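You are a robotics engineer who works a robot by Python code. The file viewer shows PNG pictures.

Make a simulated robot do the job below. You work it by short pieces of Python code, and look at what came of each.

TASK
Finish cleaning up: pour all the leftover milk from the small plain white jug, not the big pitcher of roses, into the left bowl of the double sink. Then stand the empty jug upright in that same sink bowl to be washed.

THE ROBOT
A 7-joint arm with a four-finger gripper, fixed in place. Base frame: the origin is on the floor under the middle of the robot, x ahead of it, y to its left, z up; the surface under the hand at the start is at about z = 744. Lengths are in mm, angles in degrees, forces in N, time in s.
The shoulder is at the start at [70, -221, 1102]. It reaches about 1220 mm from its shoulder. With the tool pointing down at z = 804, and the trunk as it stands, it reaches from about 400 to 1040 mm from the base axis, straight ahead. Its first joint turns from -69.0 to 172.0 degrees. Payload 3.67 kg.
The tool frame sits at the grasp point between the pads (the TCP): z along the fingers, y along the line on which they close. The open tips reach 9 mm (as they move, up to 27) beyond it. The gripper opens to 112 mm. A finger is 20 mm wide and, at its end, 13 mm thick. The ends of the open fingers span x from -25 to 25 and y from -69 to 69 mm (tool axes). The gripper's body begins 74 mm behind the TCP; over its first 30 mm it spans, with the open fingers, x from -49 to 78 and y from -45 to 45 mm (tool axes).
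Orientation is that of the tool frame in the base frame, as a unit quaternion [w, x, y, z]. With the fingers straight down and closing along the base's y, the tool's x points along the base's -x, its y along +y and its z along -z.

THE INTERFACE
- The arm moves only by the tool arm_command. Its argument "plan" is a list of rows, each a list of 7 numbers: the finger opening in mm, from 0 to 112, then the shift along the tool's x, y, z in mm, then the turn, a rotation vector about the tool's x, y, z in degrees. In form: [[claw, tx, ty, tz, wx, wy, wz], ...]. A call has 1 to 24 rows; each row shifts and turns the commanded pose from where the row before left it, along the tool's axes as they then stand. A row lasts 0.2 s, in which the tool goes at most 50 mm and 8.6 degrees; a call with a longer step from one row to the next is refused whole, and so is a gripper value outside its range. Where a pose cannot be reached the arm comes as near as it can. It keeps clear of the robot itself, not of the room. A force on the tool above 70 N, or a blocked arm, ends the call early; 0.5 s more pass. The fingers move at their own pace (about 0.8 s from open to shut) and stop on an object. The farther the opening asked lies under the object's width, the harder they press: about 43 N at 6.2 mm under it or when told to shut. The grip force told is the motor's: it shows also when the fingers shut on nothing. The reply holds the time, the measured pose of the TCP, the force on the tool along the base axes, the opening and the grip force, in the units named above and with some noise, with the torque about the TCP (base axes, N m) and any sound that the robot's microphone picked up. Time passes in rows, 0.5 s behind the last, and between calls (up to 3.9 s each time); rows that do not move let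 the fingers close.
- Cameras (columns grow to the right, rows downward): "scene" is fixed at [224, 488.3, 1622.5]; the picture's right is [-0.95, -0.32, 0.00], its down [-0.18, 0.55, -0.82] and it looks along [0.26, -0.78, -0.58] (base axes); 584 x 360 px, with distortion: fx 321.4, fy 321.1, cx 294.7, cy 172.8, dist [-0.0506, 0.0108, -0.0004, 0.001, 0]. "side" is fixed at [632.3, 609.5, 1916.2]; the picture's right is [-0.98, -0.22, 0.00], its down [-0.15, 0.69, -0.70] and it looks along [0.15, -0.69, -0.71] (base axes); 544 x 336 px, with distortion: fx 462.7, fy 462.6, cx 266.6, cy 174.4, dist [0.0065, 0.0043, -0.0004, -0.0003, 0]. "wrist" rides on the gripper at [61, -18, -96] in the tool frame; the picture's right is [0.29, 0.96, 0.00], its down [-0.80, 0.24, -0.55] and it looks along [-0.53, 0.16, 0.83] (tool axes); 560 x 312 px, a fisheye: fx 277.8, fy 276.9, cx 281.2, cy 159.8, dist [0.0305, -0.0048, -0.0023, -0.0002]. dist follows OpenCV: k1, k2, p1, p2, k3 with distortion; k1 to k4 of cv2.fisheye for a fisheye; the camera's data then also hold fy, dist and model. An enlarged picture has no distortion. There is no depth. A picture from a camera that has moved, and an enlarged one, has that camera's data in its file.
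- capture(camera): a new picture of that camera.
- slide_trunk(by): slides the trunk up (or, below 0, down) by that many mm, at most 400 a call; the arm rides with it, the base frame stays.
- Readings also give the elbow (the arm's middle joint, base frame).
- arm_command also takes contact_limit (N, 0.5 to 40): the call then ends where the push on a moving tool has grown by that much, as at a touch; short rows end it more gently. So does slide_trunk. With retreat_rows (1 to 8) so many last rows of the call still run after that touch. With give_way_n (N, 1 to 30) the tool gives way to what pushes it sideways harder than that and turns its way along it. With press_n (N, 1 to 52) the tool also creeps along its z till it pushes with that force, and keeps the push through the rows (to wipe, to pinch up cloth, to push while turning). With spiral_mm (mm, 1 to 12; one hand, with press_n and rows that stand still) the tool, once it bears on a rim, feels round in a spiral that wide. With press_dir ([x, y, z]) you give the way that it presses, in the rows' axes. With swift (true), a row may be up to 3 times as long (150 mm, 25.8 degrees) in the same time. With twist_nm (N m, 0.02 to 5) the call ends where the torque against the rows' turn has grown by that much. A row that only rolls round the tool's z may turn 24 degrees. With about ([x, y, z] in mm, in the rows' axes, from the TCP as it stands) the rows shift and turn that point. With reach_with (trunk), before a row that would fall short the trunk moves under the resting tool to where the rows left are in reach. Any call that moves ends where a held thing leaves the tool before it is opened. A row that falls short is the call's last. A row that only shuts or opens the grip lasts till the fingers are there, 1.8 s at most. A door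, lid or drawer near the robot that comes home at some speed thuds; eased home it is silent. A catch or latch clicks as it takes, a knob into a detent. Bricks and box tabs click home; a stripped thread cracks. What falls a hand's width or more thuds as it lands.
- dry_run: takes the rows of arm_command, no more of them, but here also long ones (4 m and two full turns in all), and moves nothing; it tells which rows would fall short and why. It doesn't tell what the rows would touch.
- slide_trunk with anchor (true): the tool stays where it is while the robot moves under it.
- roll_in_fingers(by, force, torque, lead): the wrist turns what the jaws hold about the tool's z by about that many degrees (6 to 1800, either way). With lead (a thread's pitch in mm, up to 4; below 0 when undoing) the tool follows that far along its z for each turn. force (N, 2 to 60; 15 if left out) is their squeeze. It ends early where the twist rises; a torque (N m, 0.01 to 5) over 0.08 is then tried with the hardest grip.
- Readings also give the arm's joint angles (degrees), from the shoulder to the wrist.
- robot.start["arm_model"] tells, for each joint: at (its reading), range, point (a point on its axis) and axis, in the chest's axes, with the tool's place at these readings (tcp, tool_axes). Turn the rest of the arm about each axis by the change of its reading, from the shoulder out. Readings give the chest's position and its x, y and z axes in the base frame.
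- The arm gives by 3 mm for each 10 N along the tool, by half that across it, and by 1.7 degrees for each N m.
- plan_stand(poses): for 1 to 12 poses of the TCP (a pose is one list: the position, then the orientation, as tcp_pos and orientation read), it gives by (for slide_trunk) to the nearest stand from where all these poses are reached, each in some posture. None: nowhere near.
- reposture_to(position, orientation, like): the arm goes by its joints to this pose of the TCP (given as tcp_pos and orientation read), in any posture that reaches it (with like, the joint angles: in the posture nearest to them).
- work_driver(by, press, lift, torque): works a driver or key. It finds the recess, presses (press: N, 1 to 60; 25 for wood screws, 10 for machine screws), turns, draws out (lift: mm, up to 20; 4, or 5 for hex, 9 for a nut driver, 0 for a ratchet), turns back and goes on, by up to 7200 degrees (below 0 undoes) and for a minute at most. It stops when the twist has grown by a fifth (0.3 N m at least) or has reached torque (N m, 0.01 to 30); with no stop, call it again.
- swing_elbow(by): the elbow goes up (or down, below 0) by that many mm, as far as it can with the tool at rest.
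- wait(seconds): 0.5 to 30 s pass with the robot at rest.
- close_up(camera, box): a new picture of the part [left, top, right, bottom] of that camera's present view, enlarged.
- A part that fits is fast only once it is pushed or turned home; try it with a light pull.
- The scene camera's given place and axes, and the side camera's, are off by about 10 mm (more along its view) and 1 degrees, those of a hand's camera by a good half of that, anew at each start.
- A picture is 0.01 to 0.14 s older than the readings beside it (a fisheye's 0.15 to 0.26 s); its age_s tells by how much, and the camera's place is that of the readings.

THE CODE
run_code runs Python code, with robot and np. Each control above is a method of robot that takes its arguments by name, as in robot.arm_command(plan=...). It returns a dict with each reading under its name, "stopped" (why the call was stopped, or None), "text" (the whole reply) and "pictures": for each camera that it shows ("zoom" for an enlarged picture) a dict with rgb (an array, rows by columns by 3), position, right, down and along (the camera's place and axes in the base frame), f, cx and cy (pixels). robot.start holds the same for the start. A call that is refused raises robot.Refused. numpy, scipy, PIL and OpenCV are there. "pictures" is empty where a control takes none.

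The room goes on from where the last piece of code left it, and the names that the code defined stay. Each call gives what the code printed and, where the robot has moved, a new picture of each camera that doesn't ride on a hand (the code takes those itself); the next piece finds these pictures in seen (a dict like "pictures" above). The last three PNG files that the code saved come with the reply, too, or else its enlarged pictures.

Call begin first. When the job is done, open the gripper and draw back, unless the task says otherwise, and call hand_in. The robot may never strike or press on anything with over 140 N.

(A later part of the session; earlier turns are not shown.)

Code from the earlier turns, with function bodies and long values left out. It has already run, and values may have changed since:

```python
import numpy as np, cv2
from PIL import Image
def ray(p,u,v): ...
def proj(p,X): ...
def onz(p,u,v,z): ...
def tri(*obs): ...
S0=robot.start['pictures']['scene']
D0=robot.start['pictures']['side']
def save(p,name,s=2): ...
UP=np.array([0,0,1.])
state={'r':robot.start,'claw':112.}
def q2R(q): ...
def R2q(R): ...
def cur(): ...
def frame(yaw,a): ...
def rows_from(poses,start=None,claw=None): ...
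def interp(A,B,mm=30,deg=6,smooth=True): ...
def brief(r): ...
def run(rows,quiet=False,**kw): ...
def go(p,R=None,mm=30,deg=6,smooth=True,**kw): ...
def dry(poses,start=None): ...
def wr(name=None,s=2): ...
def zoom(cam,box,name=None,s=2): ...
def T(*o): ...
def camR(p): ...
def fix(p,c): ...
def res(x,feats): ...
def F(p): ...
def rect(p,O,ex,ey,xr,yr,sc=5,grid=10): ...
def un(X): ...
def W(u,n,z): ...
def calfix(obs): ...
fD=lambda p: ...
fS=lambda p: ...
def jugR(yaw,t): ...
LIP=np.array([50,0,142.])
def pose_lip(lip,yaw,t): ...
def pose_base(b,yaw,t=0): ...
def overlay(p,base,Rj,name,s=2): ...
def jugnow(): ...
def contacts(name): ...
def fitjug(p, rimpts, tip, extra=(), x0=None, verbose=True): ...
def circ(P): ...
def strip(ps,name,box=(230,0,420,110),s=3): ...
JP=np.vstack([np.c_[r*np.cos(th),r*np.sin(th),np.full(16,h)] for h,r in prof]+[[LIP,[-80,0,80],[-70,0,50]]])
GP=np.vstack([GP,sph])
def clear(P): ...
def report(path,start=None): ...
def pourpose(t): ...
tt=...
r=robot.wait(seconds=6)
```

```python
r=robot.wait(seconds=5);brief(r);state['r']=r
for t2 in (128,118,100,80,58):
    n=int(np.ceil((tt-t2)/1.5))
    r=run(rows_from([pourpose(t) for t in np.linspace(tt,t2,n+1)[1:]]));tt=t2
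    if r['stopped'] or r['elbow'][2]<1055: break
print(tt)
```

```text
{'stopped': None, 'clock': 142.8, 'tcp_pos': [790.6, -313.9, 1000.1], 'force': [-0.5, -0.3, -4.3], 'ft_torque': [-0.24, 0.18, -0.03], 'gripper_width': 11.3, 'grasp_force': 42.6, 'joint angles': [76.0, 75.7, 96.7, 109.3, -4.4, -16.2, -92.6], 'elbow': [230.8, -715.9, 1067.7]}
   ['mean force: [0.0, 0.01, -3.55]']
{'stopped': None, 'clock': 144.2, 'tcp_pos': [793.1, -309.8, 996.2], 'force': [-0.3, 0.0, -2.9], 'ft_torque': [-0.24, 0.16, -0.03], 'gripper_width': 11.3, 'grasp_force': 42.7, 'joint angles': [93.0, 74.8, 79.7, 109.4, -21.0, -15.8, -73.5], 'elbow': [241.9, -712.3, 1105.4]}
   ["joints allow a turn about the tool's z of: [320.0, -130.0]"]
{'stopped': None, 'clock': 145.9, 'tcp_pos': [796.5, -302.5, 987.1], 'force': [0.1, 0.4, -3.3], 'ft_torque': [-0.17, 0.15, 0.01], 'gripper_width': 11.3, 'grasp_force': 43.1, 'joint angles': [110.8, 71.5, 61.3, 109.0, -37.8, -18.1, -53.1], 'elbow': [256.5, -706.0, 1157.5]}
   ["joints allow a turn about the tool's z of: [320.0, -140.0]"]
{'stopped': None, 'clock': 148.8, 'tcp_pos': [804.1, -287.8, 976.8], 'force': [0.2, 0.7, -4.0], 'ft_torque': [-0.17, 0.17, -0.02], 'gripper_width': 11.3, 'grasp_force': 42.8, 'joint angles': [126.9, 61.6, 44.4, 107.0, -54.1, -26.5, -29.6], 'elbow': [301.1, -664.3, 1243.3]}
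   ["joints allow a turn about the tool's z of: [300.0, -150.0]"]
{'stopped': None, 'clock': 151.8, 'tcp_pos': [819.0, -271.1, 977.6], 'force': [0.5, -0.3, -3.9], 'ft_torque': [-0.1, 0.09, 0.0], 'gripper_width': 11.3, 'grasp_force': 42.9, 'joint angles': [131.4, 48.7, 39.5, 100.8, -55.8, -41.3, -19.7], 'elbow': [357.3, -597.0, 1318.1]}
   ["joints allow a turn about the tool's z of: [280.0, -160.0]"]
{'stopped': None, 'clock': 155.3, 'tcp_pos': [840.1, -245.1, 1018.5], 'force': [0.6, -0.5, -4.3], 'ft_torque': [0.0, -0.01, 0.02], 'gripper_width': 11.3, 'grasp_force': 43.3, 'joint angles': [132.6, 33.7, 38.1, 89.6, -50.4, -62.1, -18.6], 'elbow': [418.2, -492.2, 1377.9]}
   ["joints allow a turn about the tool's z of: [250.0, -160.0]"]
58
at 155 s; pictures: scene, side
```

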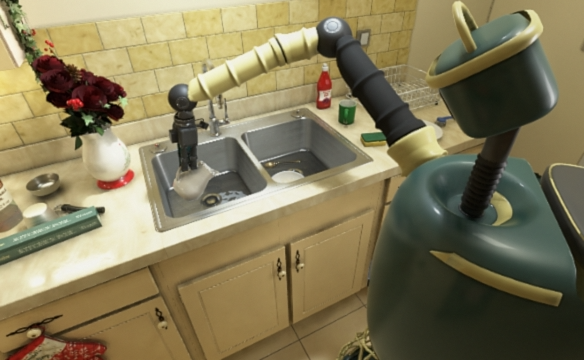

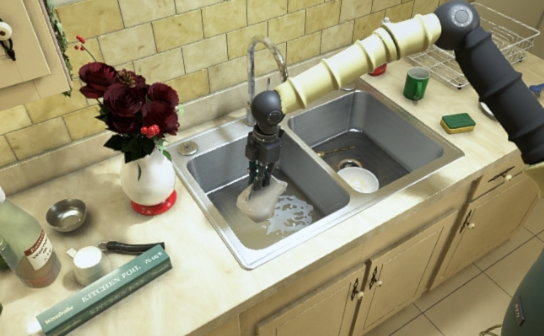

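```python
cands=[]
for u in range(265,456,10):
  for n in range(720,960,10):
    dd=np.hypot(u-359,n-872)
    if dd<105: continue
    for y in range(-125,-29,5):
        m=[]
        for z in (742,800):
            p,R=pose_base(W(u,n,z),y);m.append(clear(p+GP@R.T).min())
        p,R=pose_base(W(u,n,840),y);cj=clear(W(u,n,840)+JP@jugR(y,0).T)
        cands.append((min(min(m),cj.min()+5),u,n,y,dd,min(m),cj.min()))
cands.sort(reverse=True)
for c in cands[:12]: print(np.array(c).round())
```

```text
[ 39. 275. 940. -55. 108.  48.  34.]
[ 39. 275. 940. -80. 108.  77.  34.]
[ 38. 275. 940. -60. 108.  51.  33.]
[ 38. 275. 940. -75. 108.  69.  33.]
[ 38. 275. 940. -50. 108.  46.  33.]
[ 38. 275. 940. -95. 108.  38.  33.]
[ 38. 275. 940. -85. 108.  63.  33.]
[ 38. 275. 940. -65. 108.  55.  33.]
[ 38. 275. 940. -70. 108.  61.  33.]
[ 38. 275. 940. -45. 108.  42.  33.]
[ 38. 275. 940. -90. 108.  50.  33.]
[ 38. 435. 950. -35. 109.  57.  33.]
at 155 s; pictures: none, as the robot has not moved
```

```python
PU,PN,PYAW=282,942,-80
path=[pose_lip(W(300,830,1000),-108,25),pose_base(W(325,865,860),-88),pose_base(W(PU,PN,800),PYAW),pose_base(W(PU,PN,765),PYAW)]
report(path);r=dry(path+[pose_base(W(PU,PN,730),PYAW)])
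```

```text
tcp [ 416.  771. 1020.] wrist [ 499.  728. 1220.] jug [ 41. 134. 204.] hand [152. 113.  59.]
tcp [377. 809. 965.] wrist [ 493.  685. 1107.] jug [ 83. 103. 224.] hand [ 82. 159.  62.]
tcp [326. 879. 905.] wrist [ 423.  741. 1047.] jug [ 41. 106. 252.] hand [ 82. 112. 121.]
tcp [326. 879. 870.] wrist [ 423.  741. 1012.] jug [ 21. 175. 321.] hand [ 75. 119. 160.]
every row is in reach
at 155 s; pictures: scene, side
```

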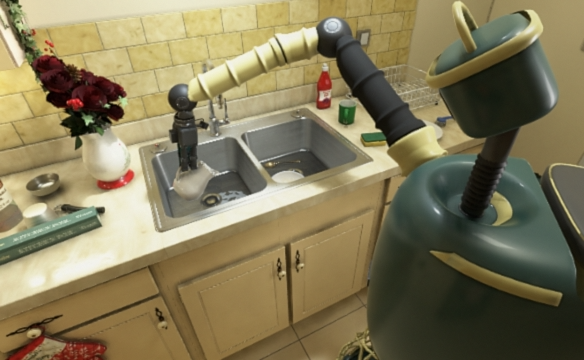

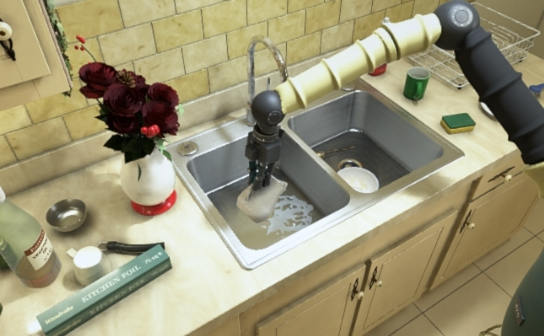

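```python
for P_,mm in zip(path[:3],(12,12,10)):
    r=go(*P_,mm=mm,deg=3)
    if r['stopped']: break
else:
    go(*path[3],mm=6,contact_limit=3)
w17=wr();overlay(F(w17),*jugnow(),'a.png')
zoom('scene',[140,100,290,225],'b.png');zoom('side',[180,110,360,260],'c.png')
```

```text
{'stopped': None, 'clock': 159.2, 'tcp_pos': [836.4, -251.4, 1019.4], 'force': [0.5, 0.0, -3.8], 'ft_torque': [0.16, -0.03, 0.01], 'gripper_width': 11.3, 'grasp_force': 42.5, 'joint angles': [129.9, 19.1, 33.9, 81.2, -57.6, -84.9, -36.4], 'elbow': [469.0, -374.6, 1398.4]}
   ["joints allow a turn about the tool's z of: [240.0, -140.0]"]
  err [-2.88 -0.52 -0.74] 0.23
{'stopped': None, 'clock': 162.6, 'tcp_pos': [839.1, -304.7, 964.8], 'force': [-0.2, -0.3, -2.9], 'ft_torque': [0.24, 0.02, 0.03], 'gripper_width': 11.3, 'grasp_force': 42.4, 'joint angles': [128.4, 12.5, 24.6, 88.3, -77.8, -83.1, -42.3], 'elbow': [490.4, -318.8, 1387.9]}
   ["joints allow a turn about the tool's z of: [230.0, -130.0]"]
  err [ 0.32  0.61 -0.4 ] 0.23
{'stopped': None, 'clock': 165.6, 'tcp_pos': [854.6, -391.0, 906.5], 'force': [0.2, 0.0, -2.9], 'ft_torque': [0.25, 0.03, -0.02], 'gripper_width': 11.3, 'grasp_force': 42.9, 'joint angles': [125.9, 17.6, 19.7, 90.6, -89.0, -73.3, -44.6], 'elbow': [494.5, -366.5, 1366.3]}
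   ["joints allow a turn about the tool's z of: [220.0, -120.0]"]
  err [2.4  0.28 1.3 ] 0.53
{'stopped': None, 'clock': 168.1, 'tcp_pos': [850.8, -391.8, 869.6], 'force': [0.5, -1.0, -3.0], 'ft_torque': [0.23, 0.05, 0.01], 'gripper_width': 11.3, 'grasp_force': 43.7, 'joint angles': [123.1, 17.7, 19.7, 90.5, -90.4, -72.1, -42.3], 'elbow': [504.6, -368.4, 1345.4]}
   ["joints allow a turn about the tool's z of: [210.0, -130.0]"]
  err [-1.4  -0.52 -0.6 ] 0.07
at 168 s; pictures: scene, side, a.png, b.png, c.png
```

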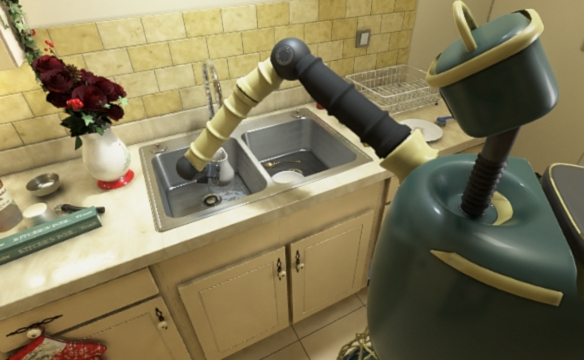

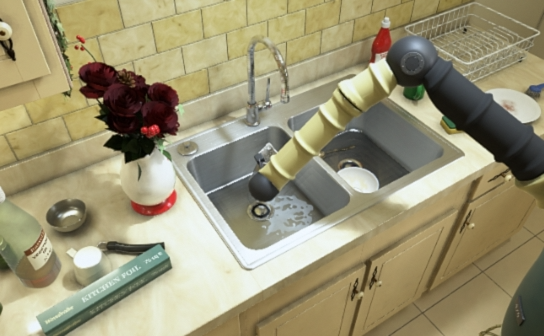

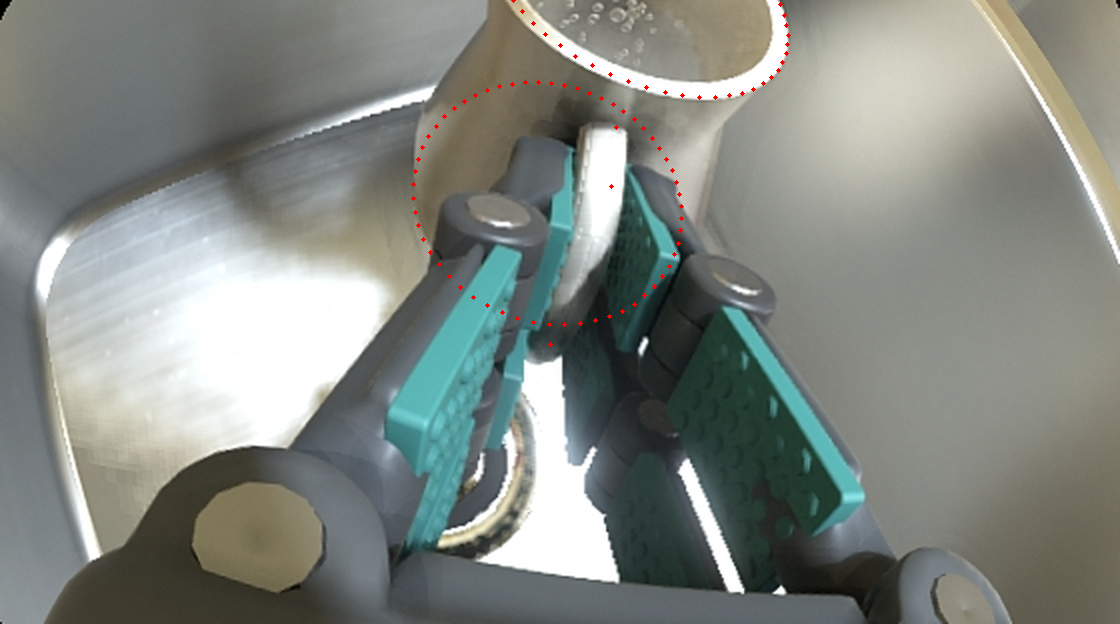

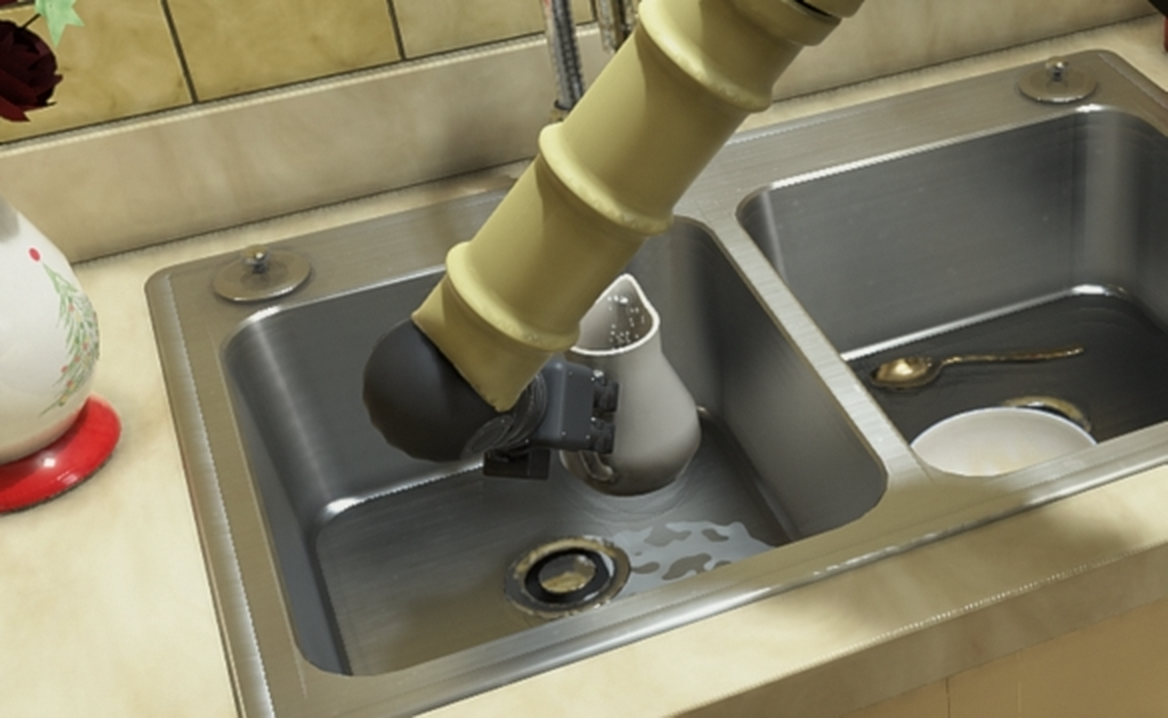

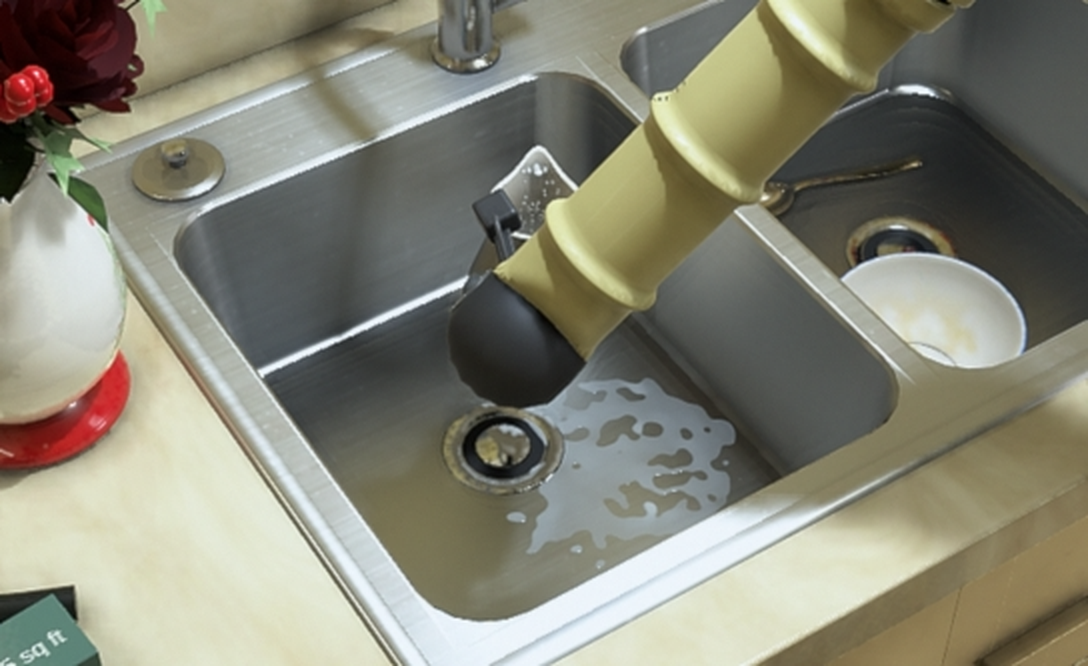

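```python
r=go(cur()[0]-12*UP,mm=3,contact_limit=3,quiet=True)
if not r['stopped']:
    r=run(rows_from(interp(cur(),(cur()[0]-24*UP,cur()[1]),1.0,3,False)),contact_limit=3.5)
r=robot.wait(seconds=1);brief(r);state['r']=r
print(un(jugnow()[0]),jugnow()[1][:,2])
```

```text
err [ 0.4  0.6 -0.4] 0.41
{'stopped': "stopped in row 13: the force on the tool changed by as much as was asked; the commanded pose now lies on the row's line, as far along as the tool got", 'clock': 173.0, 'tcp_pos': [851.4, -389.8, 847.2], 'force': [0.5, 0.8, -2.2], 'ft_torque': [0.17, 0.06, -0.01], 'gripper_width': 11.3, 'grasp_force': 42.6, 'joint angles': [121.5, 17.1, 19.1, 90.0, -90.5, -70.7, -41.1], 'elbow': [513.9, -361.2, 1333.5]}
   ["joints allow a turn about the tool's z of: [210.0, -130.0]", "stopped in row 13: the force on the tool changed by as much as was asked; the commanded pose now lies on the row's line, as far along as the tool got"]
{'stopped': None, 'clock': 174.0, 'tcp_pos': [851.4, -389.8, 847.2], 'force': [0.0, 1.0, -1.9], 'ft_torque': [0.19, 0.03, -0.03], 'gripper_width': 11.3, 'grasp_force': 43.0, 'joint angles': [121.5, 17.1, 19.1, 90.0, -90.5, -70.7, -41.1], 'elbow': [513.9, -361.2, 1333.5]}
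   ['mean force: [-0.33, 0.3, -1.56]']
[282.82 939.97 741.61] [ 0.   -0.01  1.  ]
at 174 s; pictures: scene, side
```

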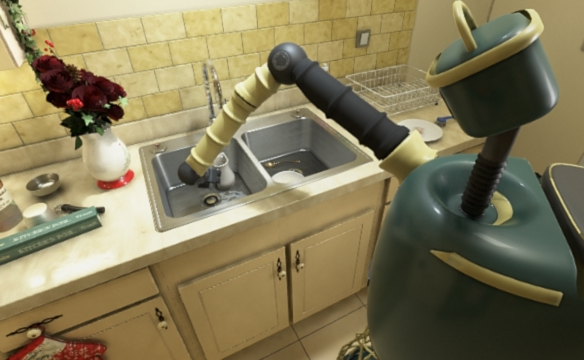

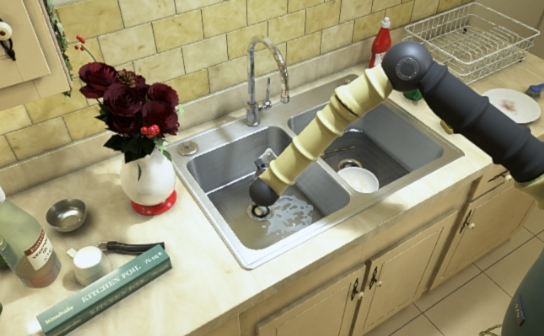

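```python
r=run(rows_from([(cur()[0]-0.8*UP,cur()[1])])+[[0,0,0,0,0,0,0]]*4)
r=run([[c,0,0,0,0,0,0] for c in (6,10,14,18,24,32,45,45)]);state['claw']=45.
w18=wr('a.png')
p,R=cur();go(p-70*R[:,2],mm=6,contact_limit=3)
w19=wr('b.png');zoom('scene',[140,100,290,225],'c.png')
```

```text
{'stopped': None, 'clock': 175.1, 'tcp_pos': [850.9, -389.4, 846.0], 'force': [-0.5, -0.8, 0.8], 'ft_torque': [0.05, 0.0, 0.02], 'gripper_width': 11.3, 'grasp_force': 42.9, 'joint angles': [121.4, 16.9, 19.0, 90.0, -90.6, -70.8, -40.9], 'elbow': [517.5, -360.5, 1337.9]}
   ['mean force: [-0.03, -0.06, 0.39]', "joints allow a turn about the tool's z of: [210.0, -130.0]"]
{'stopped': None, 'clock': 178.3, 'tcp_pos': [850.2, -388.9, 847.1], 'force': [0.7, 0.5, 0.1], 'ft_torque': [-0.02, 0.03, -0.01], 'gripper_width': 44.7, 'grasp_force': 0.0, 'joint angles': [121.4, 16.6, 18.8, 90.1, -90.5, -70.9, -40.7], 'elbow': [515.7, -358.8, 1335.0]}
   ['mean force: [0.03, 0.01, -0.35]', "joints allow a turn about the tool's z of: [210.0, -130.0]"]
{'stopped': None, 'clock': 182.5, 'tcp_pos': [841.7, -337.4, 889.7], 'force': [-0.2, -0.7, 0.5], 'ft_torque': [0.03, -0.01, 0.0], 'gripper_width': 44.7, 'grasp_force': 0.2, 'joint angles': [125.0, 14.1, 21.3, 92.1, -86.5, -73.9, -41.1], 'elbow': [503.7, -338.1, 1367.9]}
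   ["joints allow a turn about the tool's z of: [210.0, -130.0]"]
  err [ 0.71 -1.58 -2.09] 0.63
at 183 s; pictures: scene, side, a.png, b.png, c.png
```

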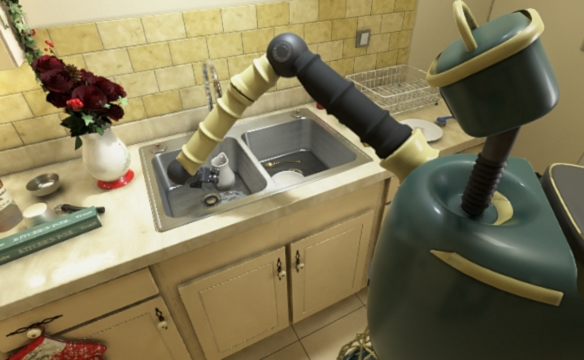

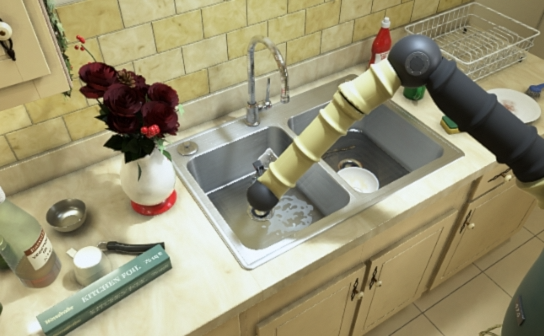

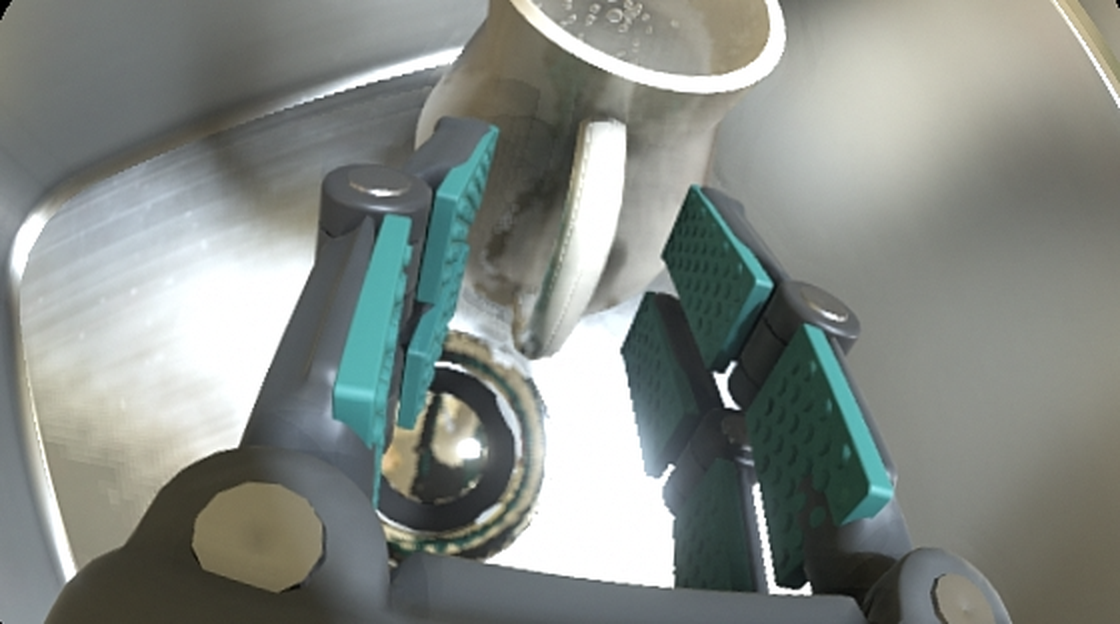

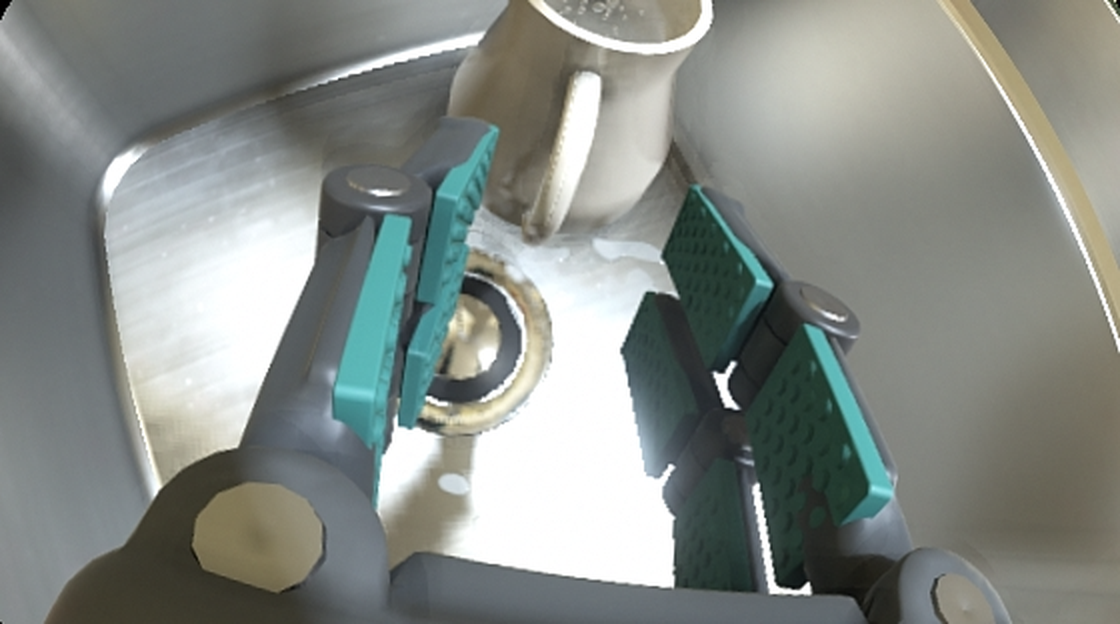

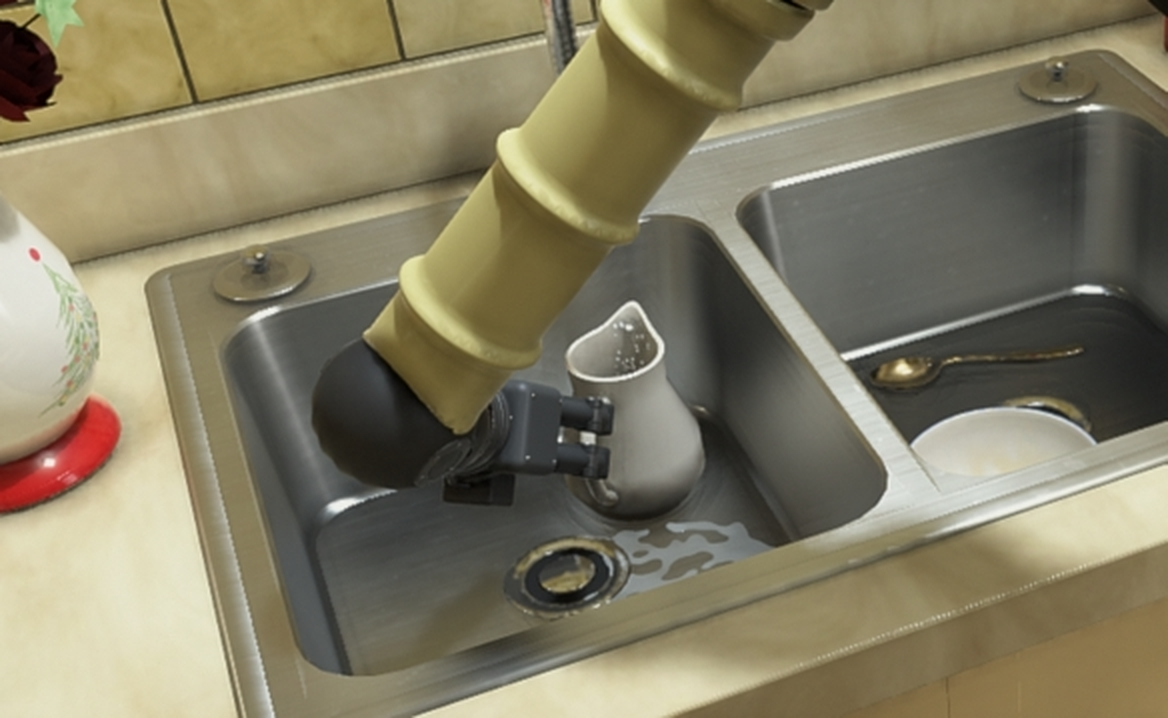

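```python
R=frame(-80,50)
for P_ in (W(360,840,960),W(335,890,1010)):
    print(clear(P_+GP@R.T))
    go(P_,R,mm=12,quiet=True)
w20=wr('a.png')
uv=proj(F(w20),W(283,940,850))[0];print(uv)
zoom('wrist',[uv[0]-55,max(0,uv[1]-55),uv[0]+55,uv[1]+55],'b.png')
```

```text
[ 96.27 128.48 130.99]
  err [-0.33 -0.99  0.5 ] 0.27
[147.41  78.2  104.21]
  err [-1.71 -0.96  2.7 ] 0.17
[272.03 139.33]
at 187 s; pictures: scene, side, a.png, b.png
```

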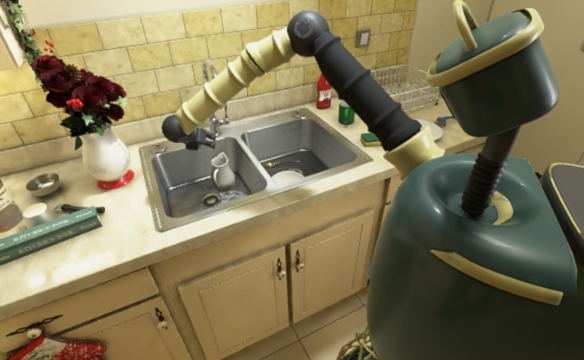

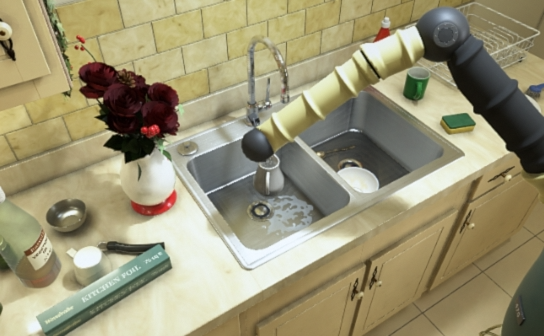

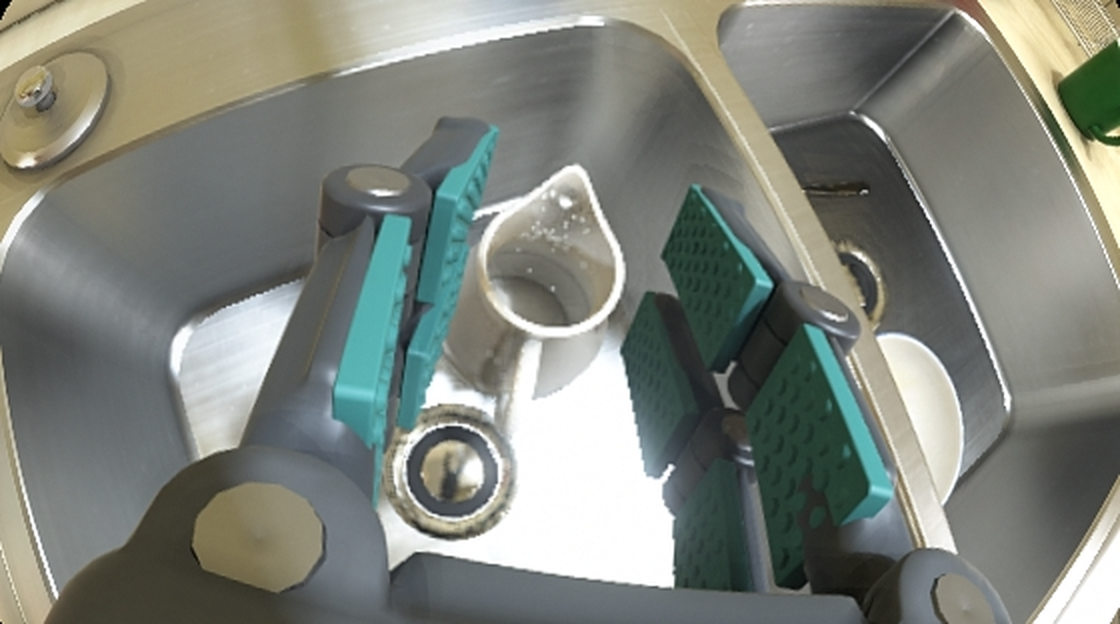

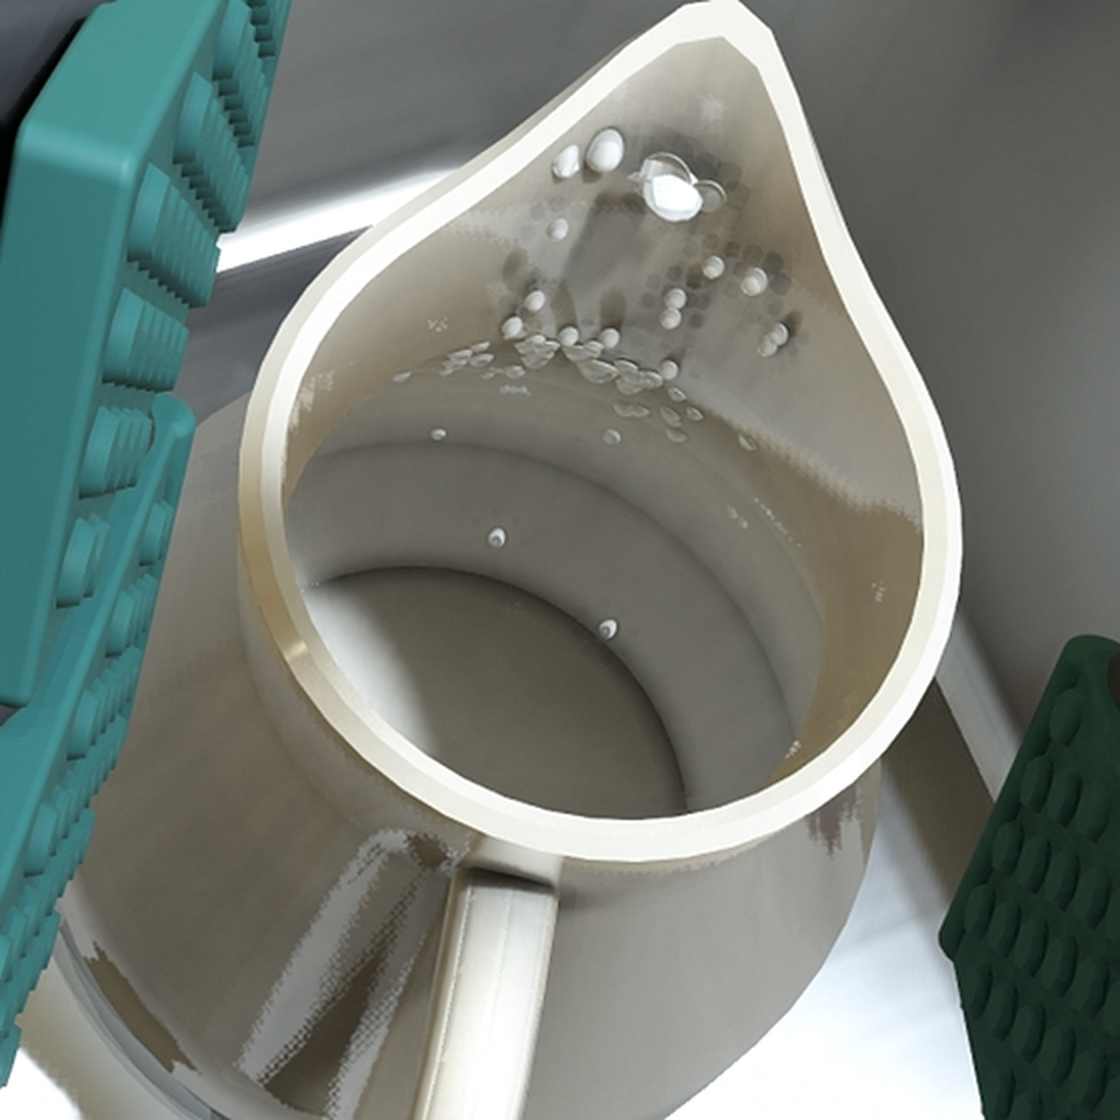

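```python
go(W(340,760,1060),R,mm=15,quiet=True)
state['claw']=112.
P_=W(250,620,1170);R2=frame(-110,15)
dry([(P_,R2)])
go(P_,R2,mm=18,deg=4)
r=robot.wait(seconds=2);brief(r)
a=robot.capture(camera='side')['pictures']['side'];b=robot.capture(camera='scene')['pictures']['scene']
Image.fromarray(np.vstack([np.hstack([D0['rgb'],a['rgb']]),np.hstack([S0['rgb'][:,:544],b['rgb'][:,:544]])])).resize((1632,1044),Image.LANCZOS).save('a.png')
zoom('scene',[110,110,290,250],'b.png')
```

```text
err [ 2.78  1.08 -0.5 ] 0.23
every row is in reach
{'stopped': None, 'clock': 193.3, 'tcp_pos': [613.3, -261.7, 1171.9], 'force': [0.5, 0.1, 0.8], 'ft_torque': [0.02, 0.0, 0.0], 'gripper_width': 112.0, 'grasp_force': 0.0, 'joint angles': [158.6, 33.0, 32.4, 110.7, -48.6, -85.2, -28.3], 'elbow': [264.8, -490.5, 1508.2]}
   ["joints allow a turn about the tool's z of: [200.0, -160.0]"]
  err [-1.88 -0.07  1.9 ] 0.25
{'stopped': None, 'clock': 195.3, 'tcp_pos': [613.6, -262.6, 1169.6], 'force': [0.4, -0.4, -0.2], 'ft_torque': [0.05, 0.0, 0.02], 'gripper_width': 112.0, 'grasp_force': 0.0, 'joint angles': [158.6, 33.1, 32.4, 110.7, -48.6, -85.2, -28.4], 'elbow': [264.8, -490.5, 1508.2]}
   ['mean force: [0.14, 0.21, 0.01]']
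at 195 s; pictures: scene, side, a.png, b.png
```

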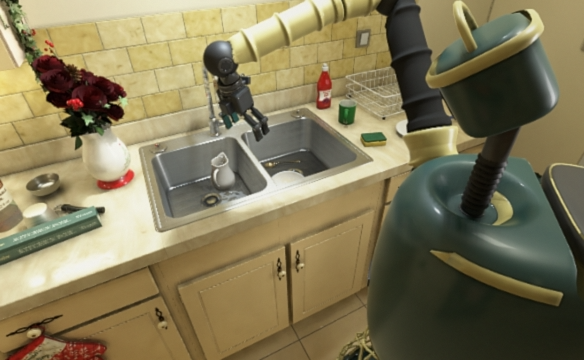

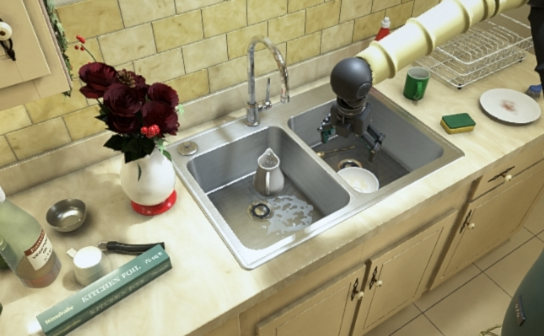

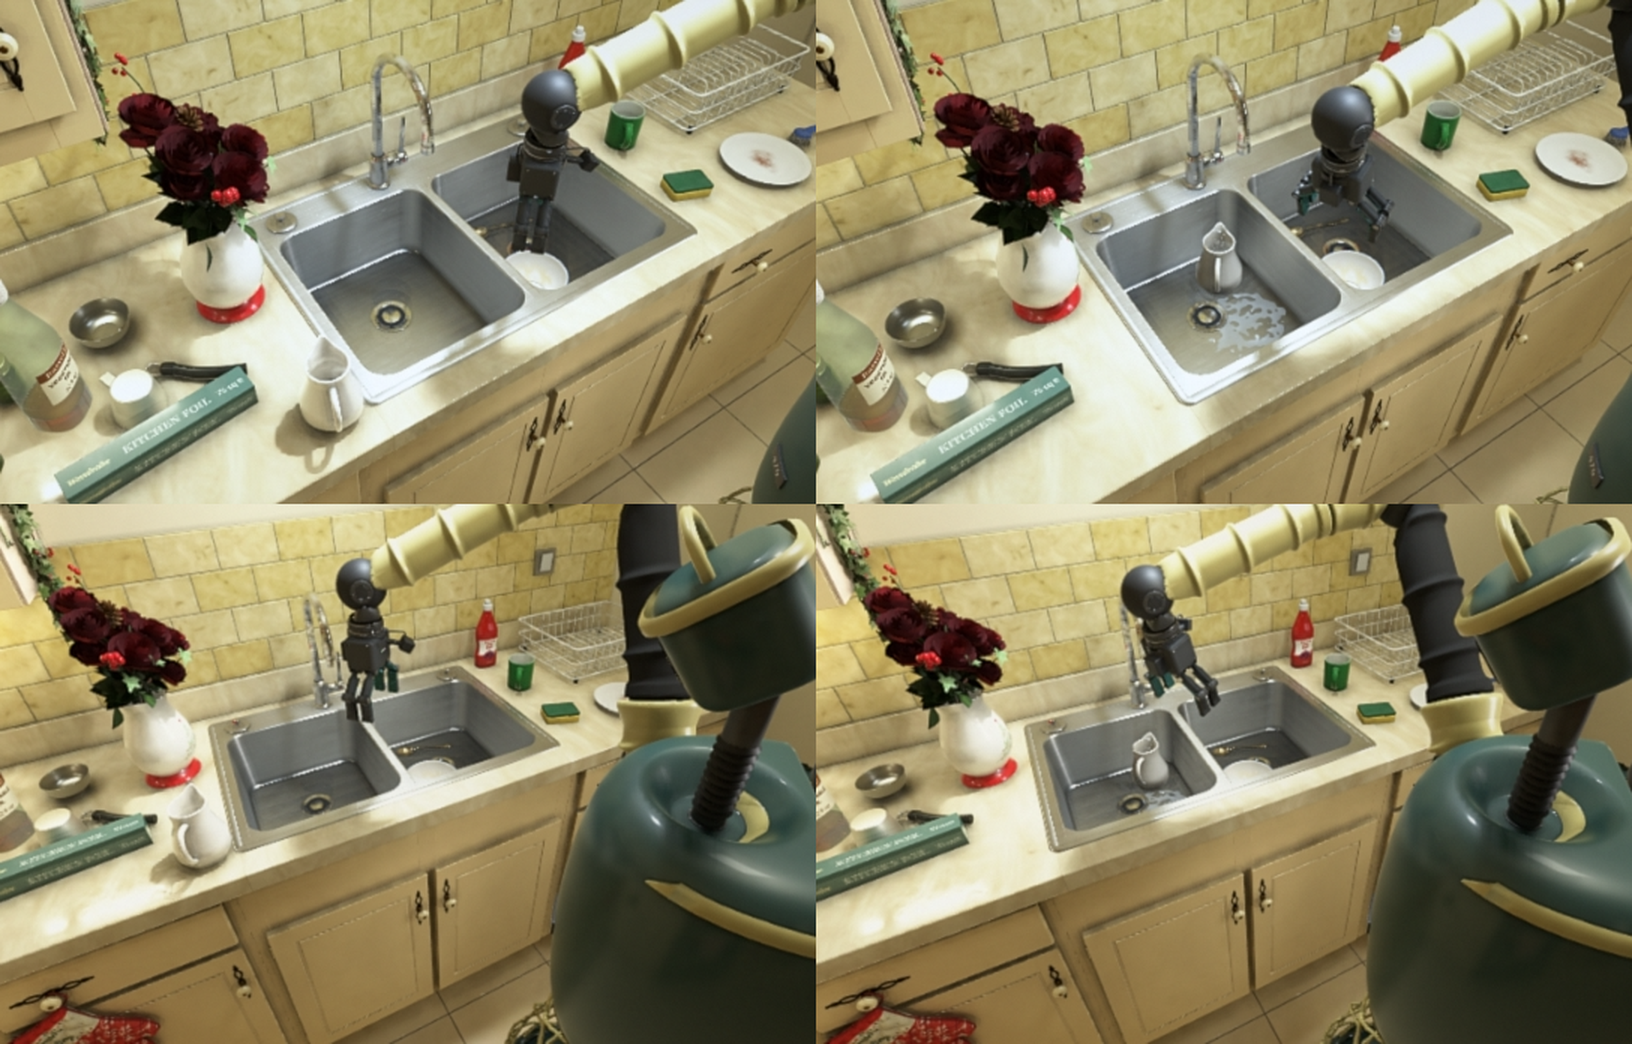

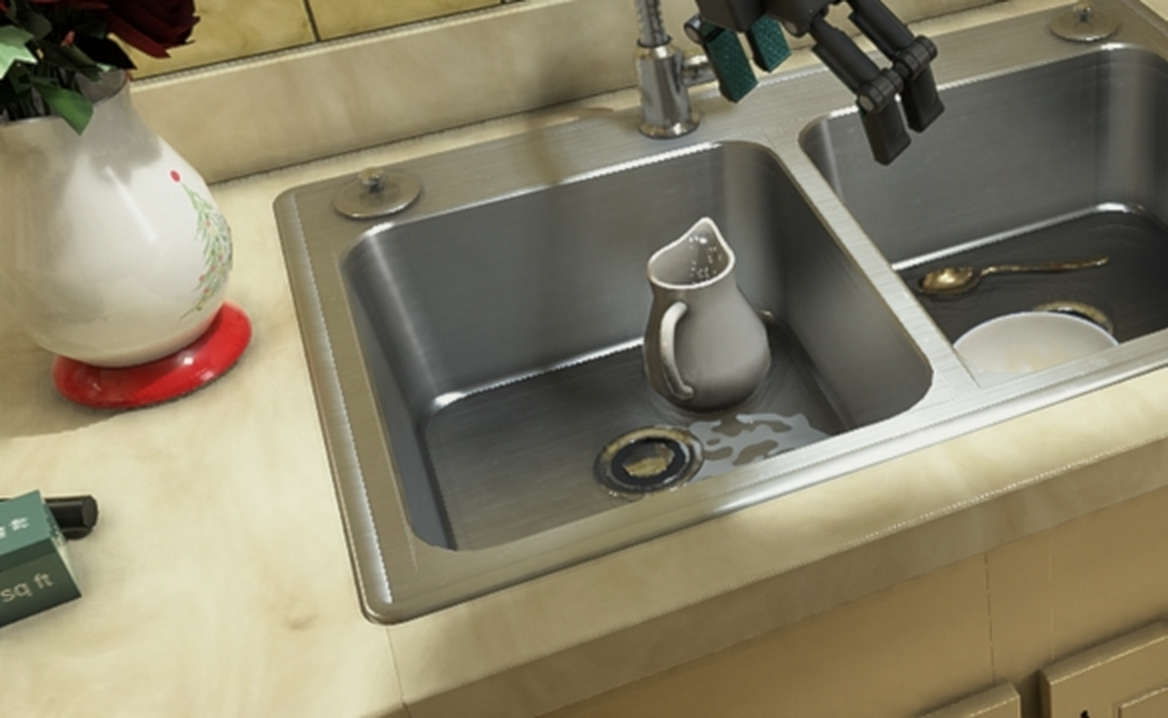

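Request:
hand_in()

```text
Handed in.
```

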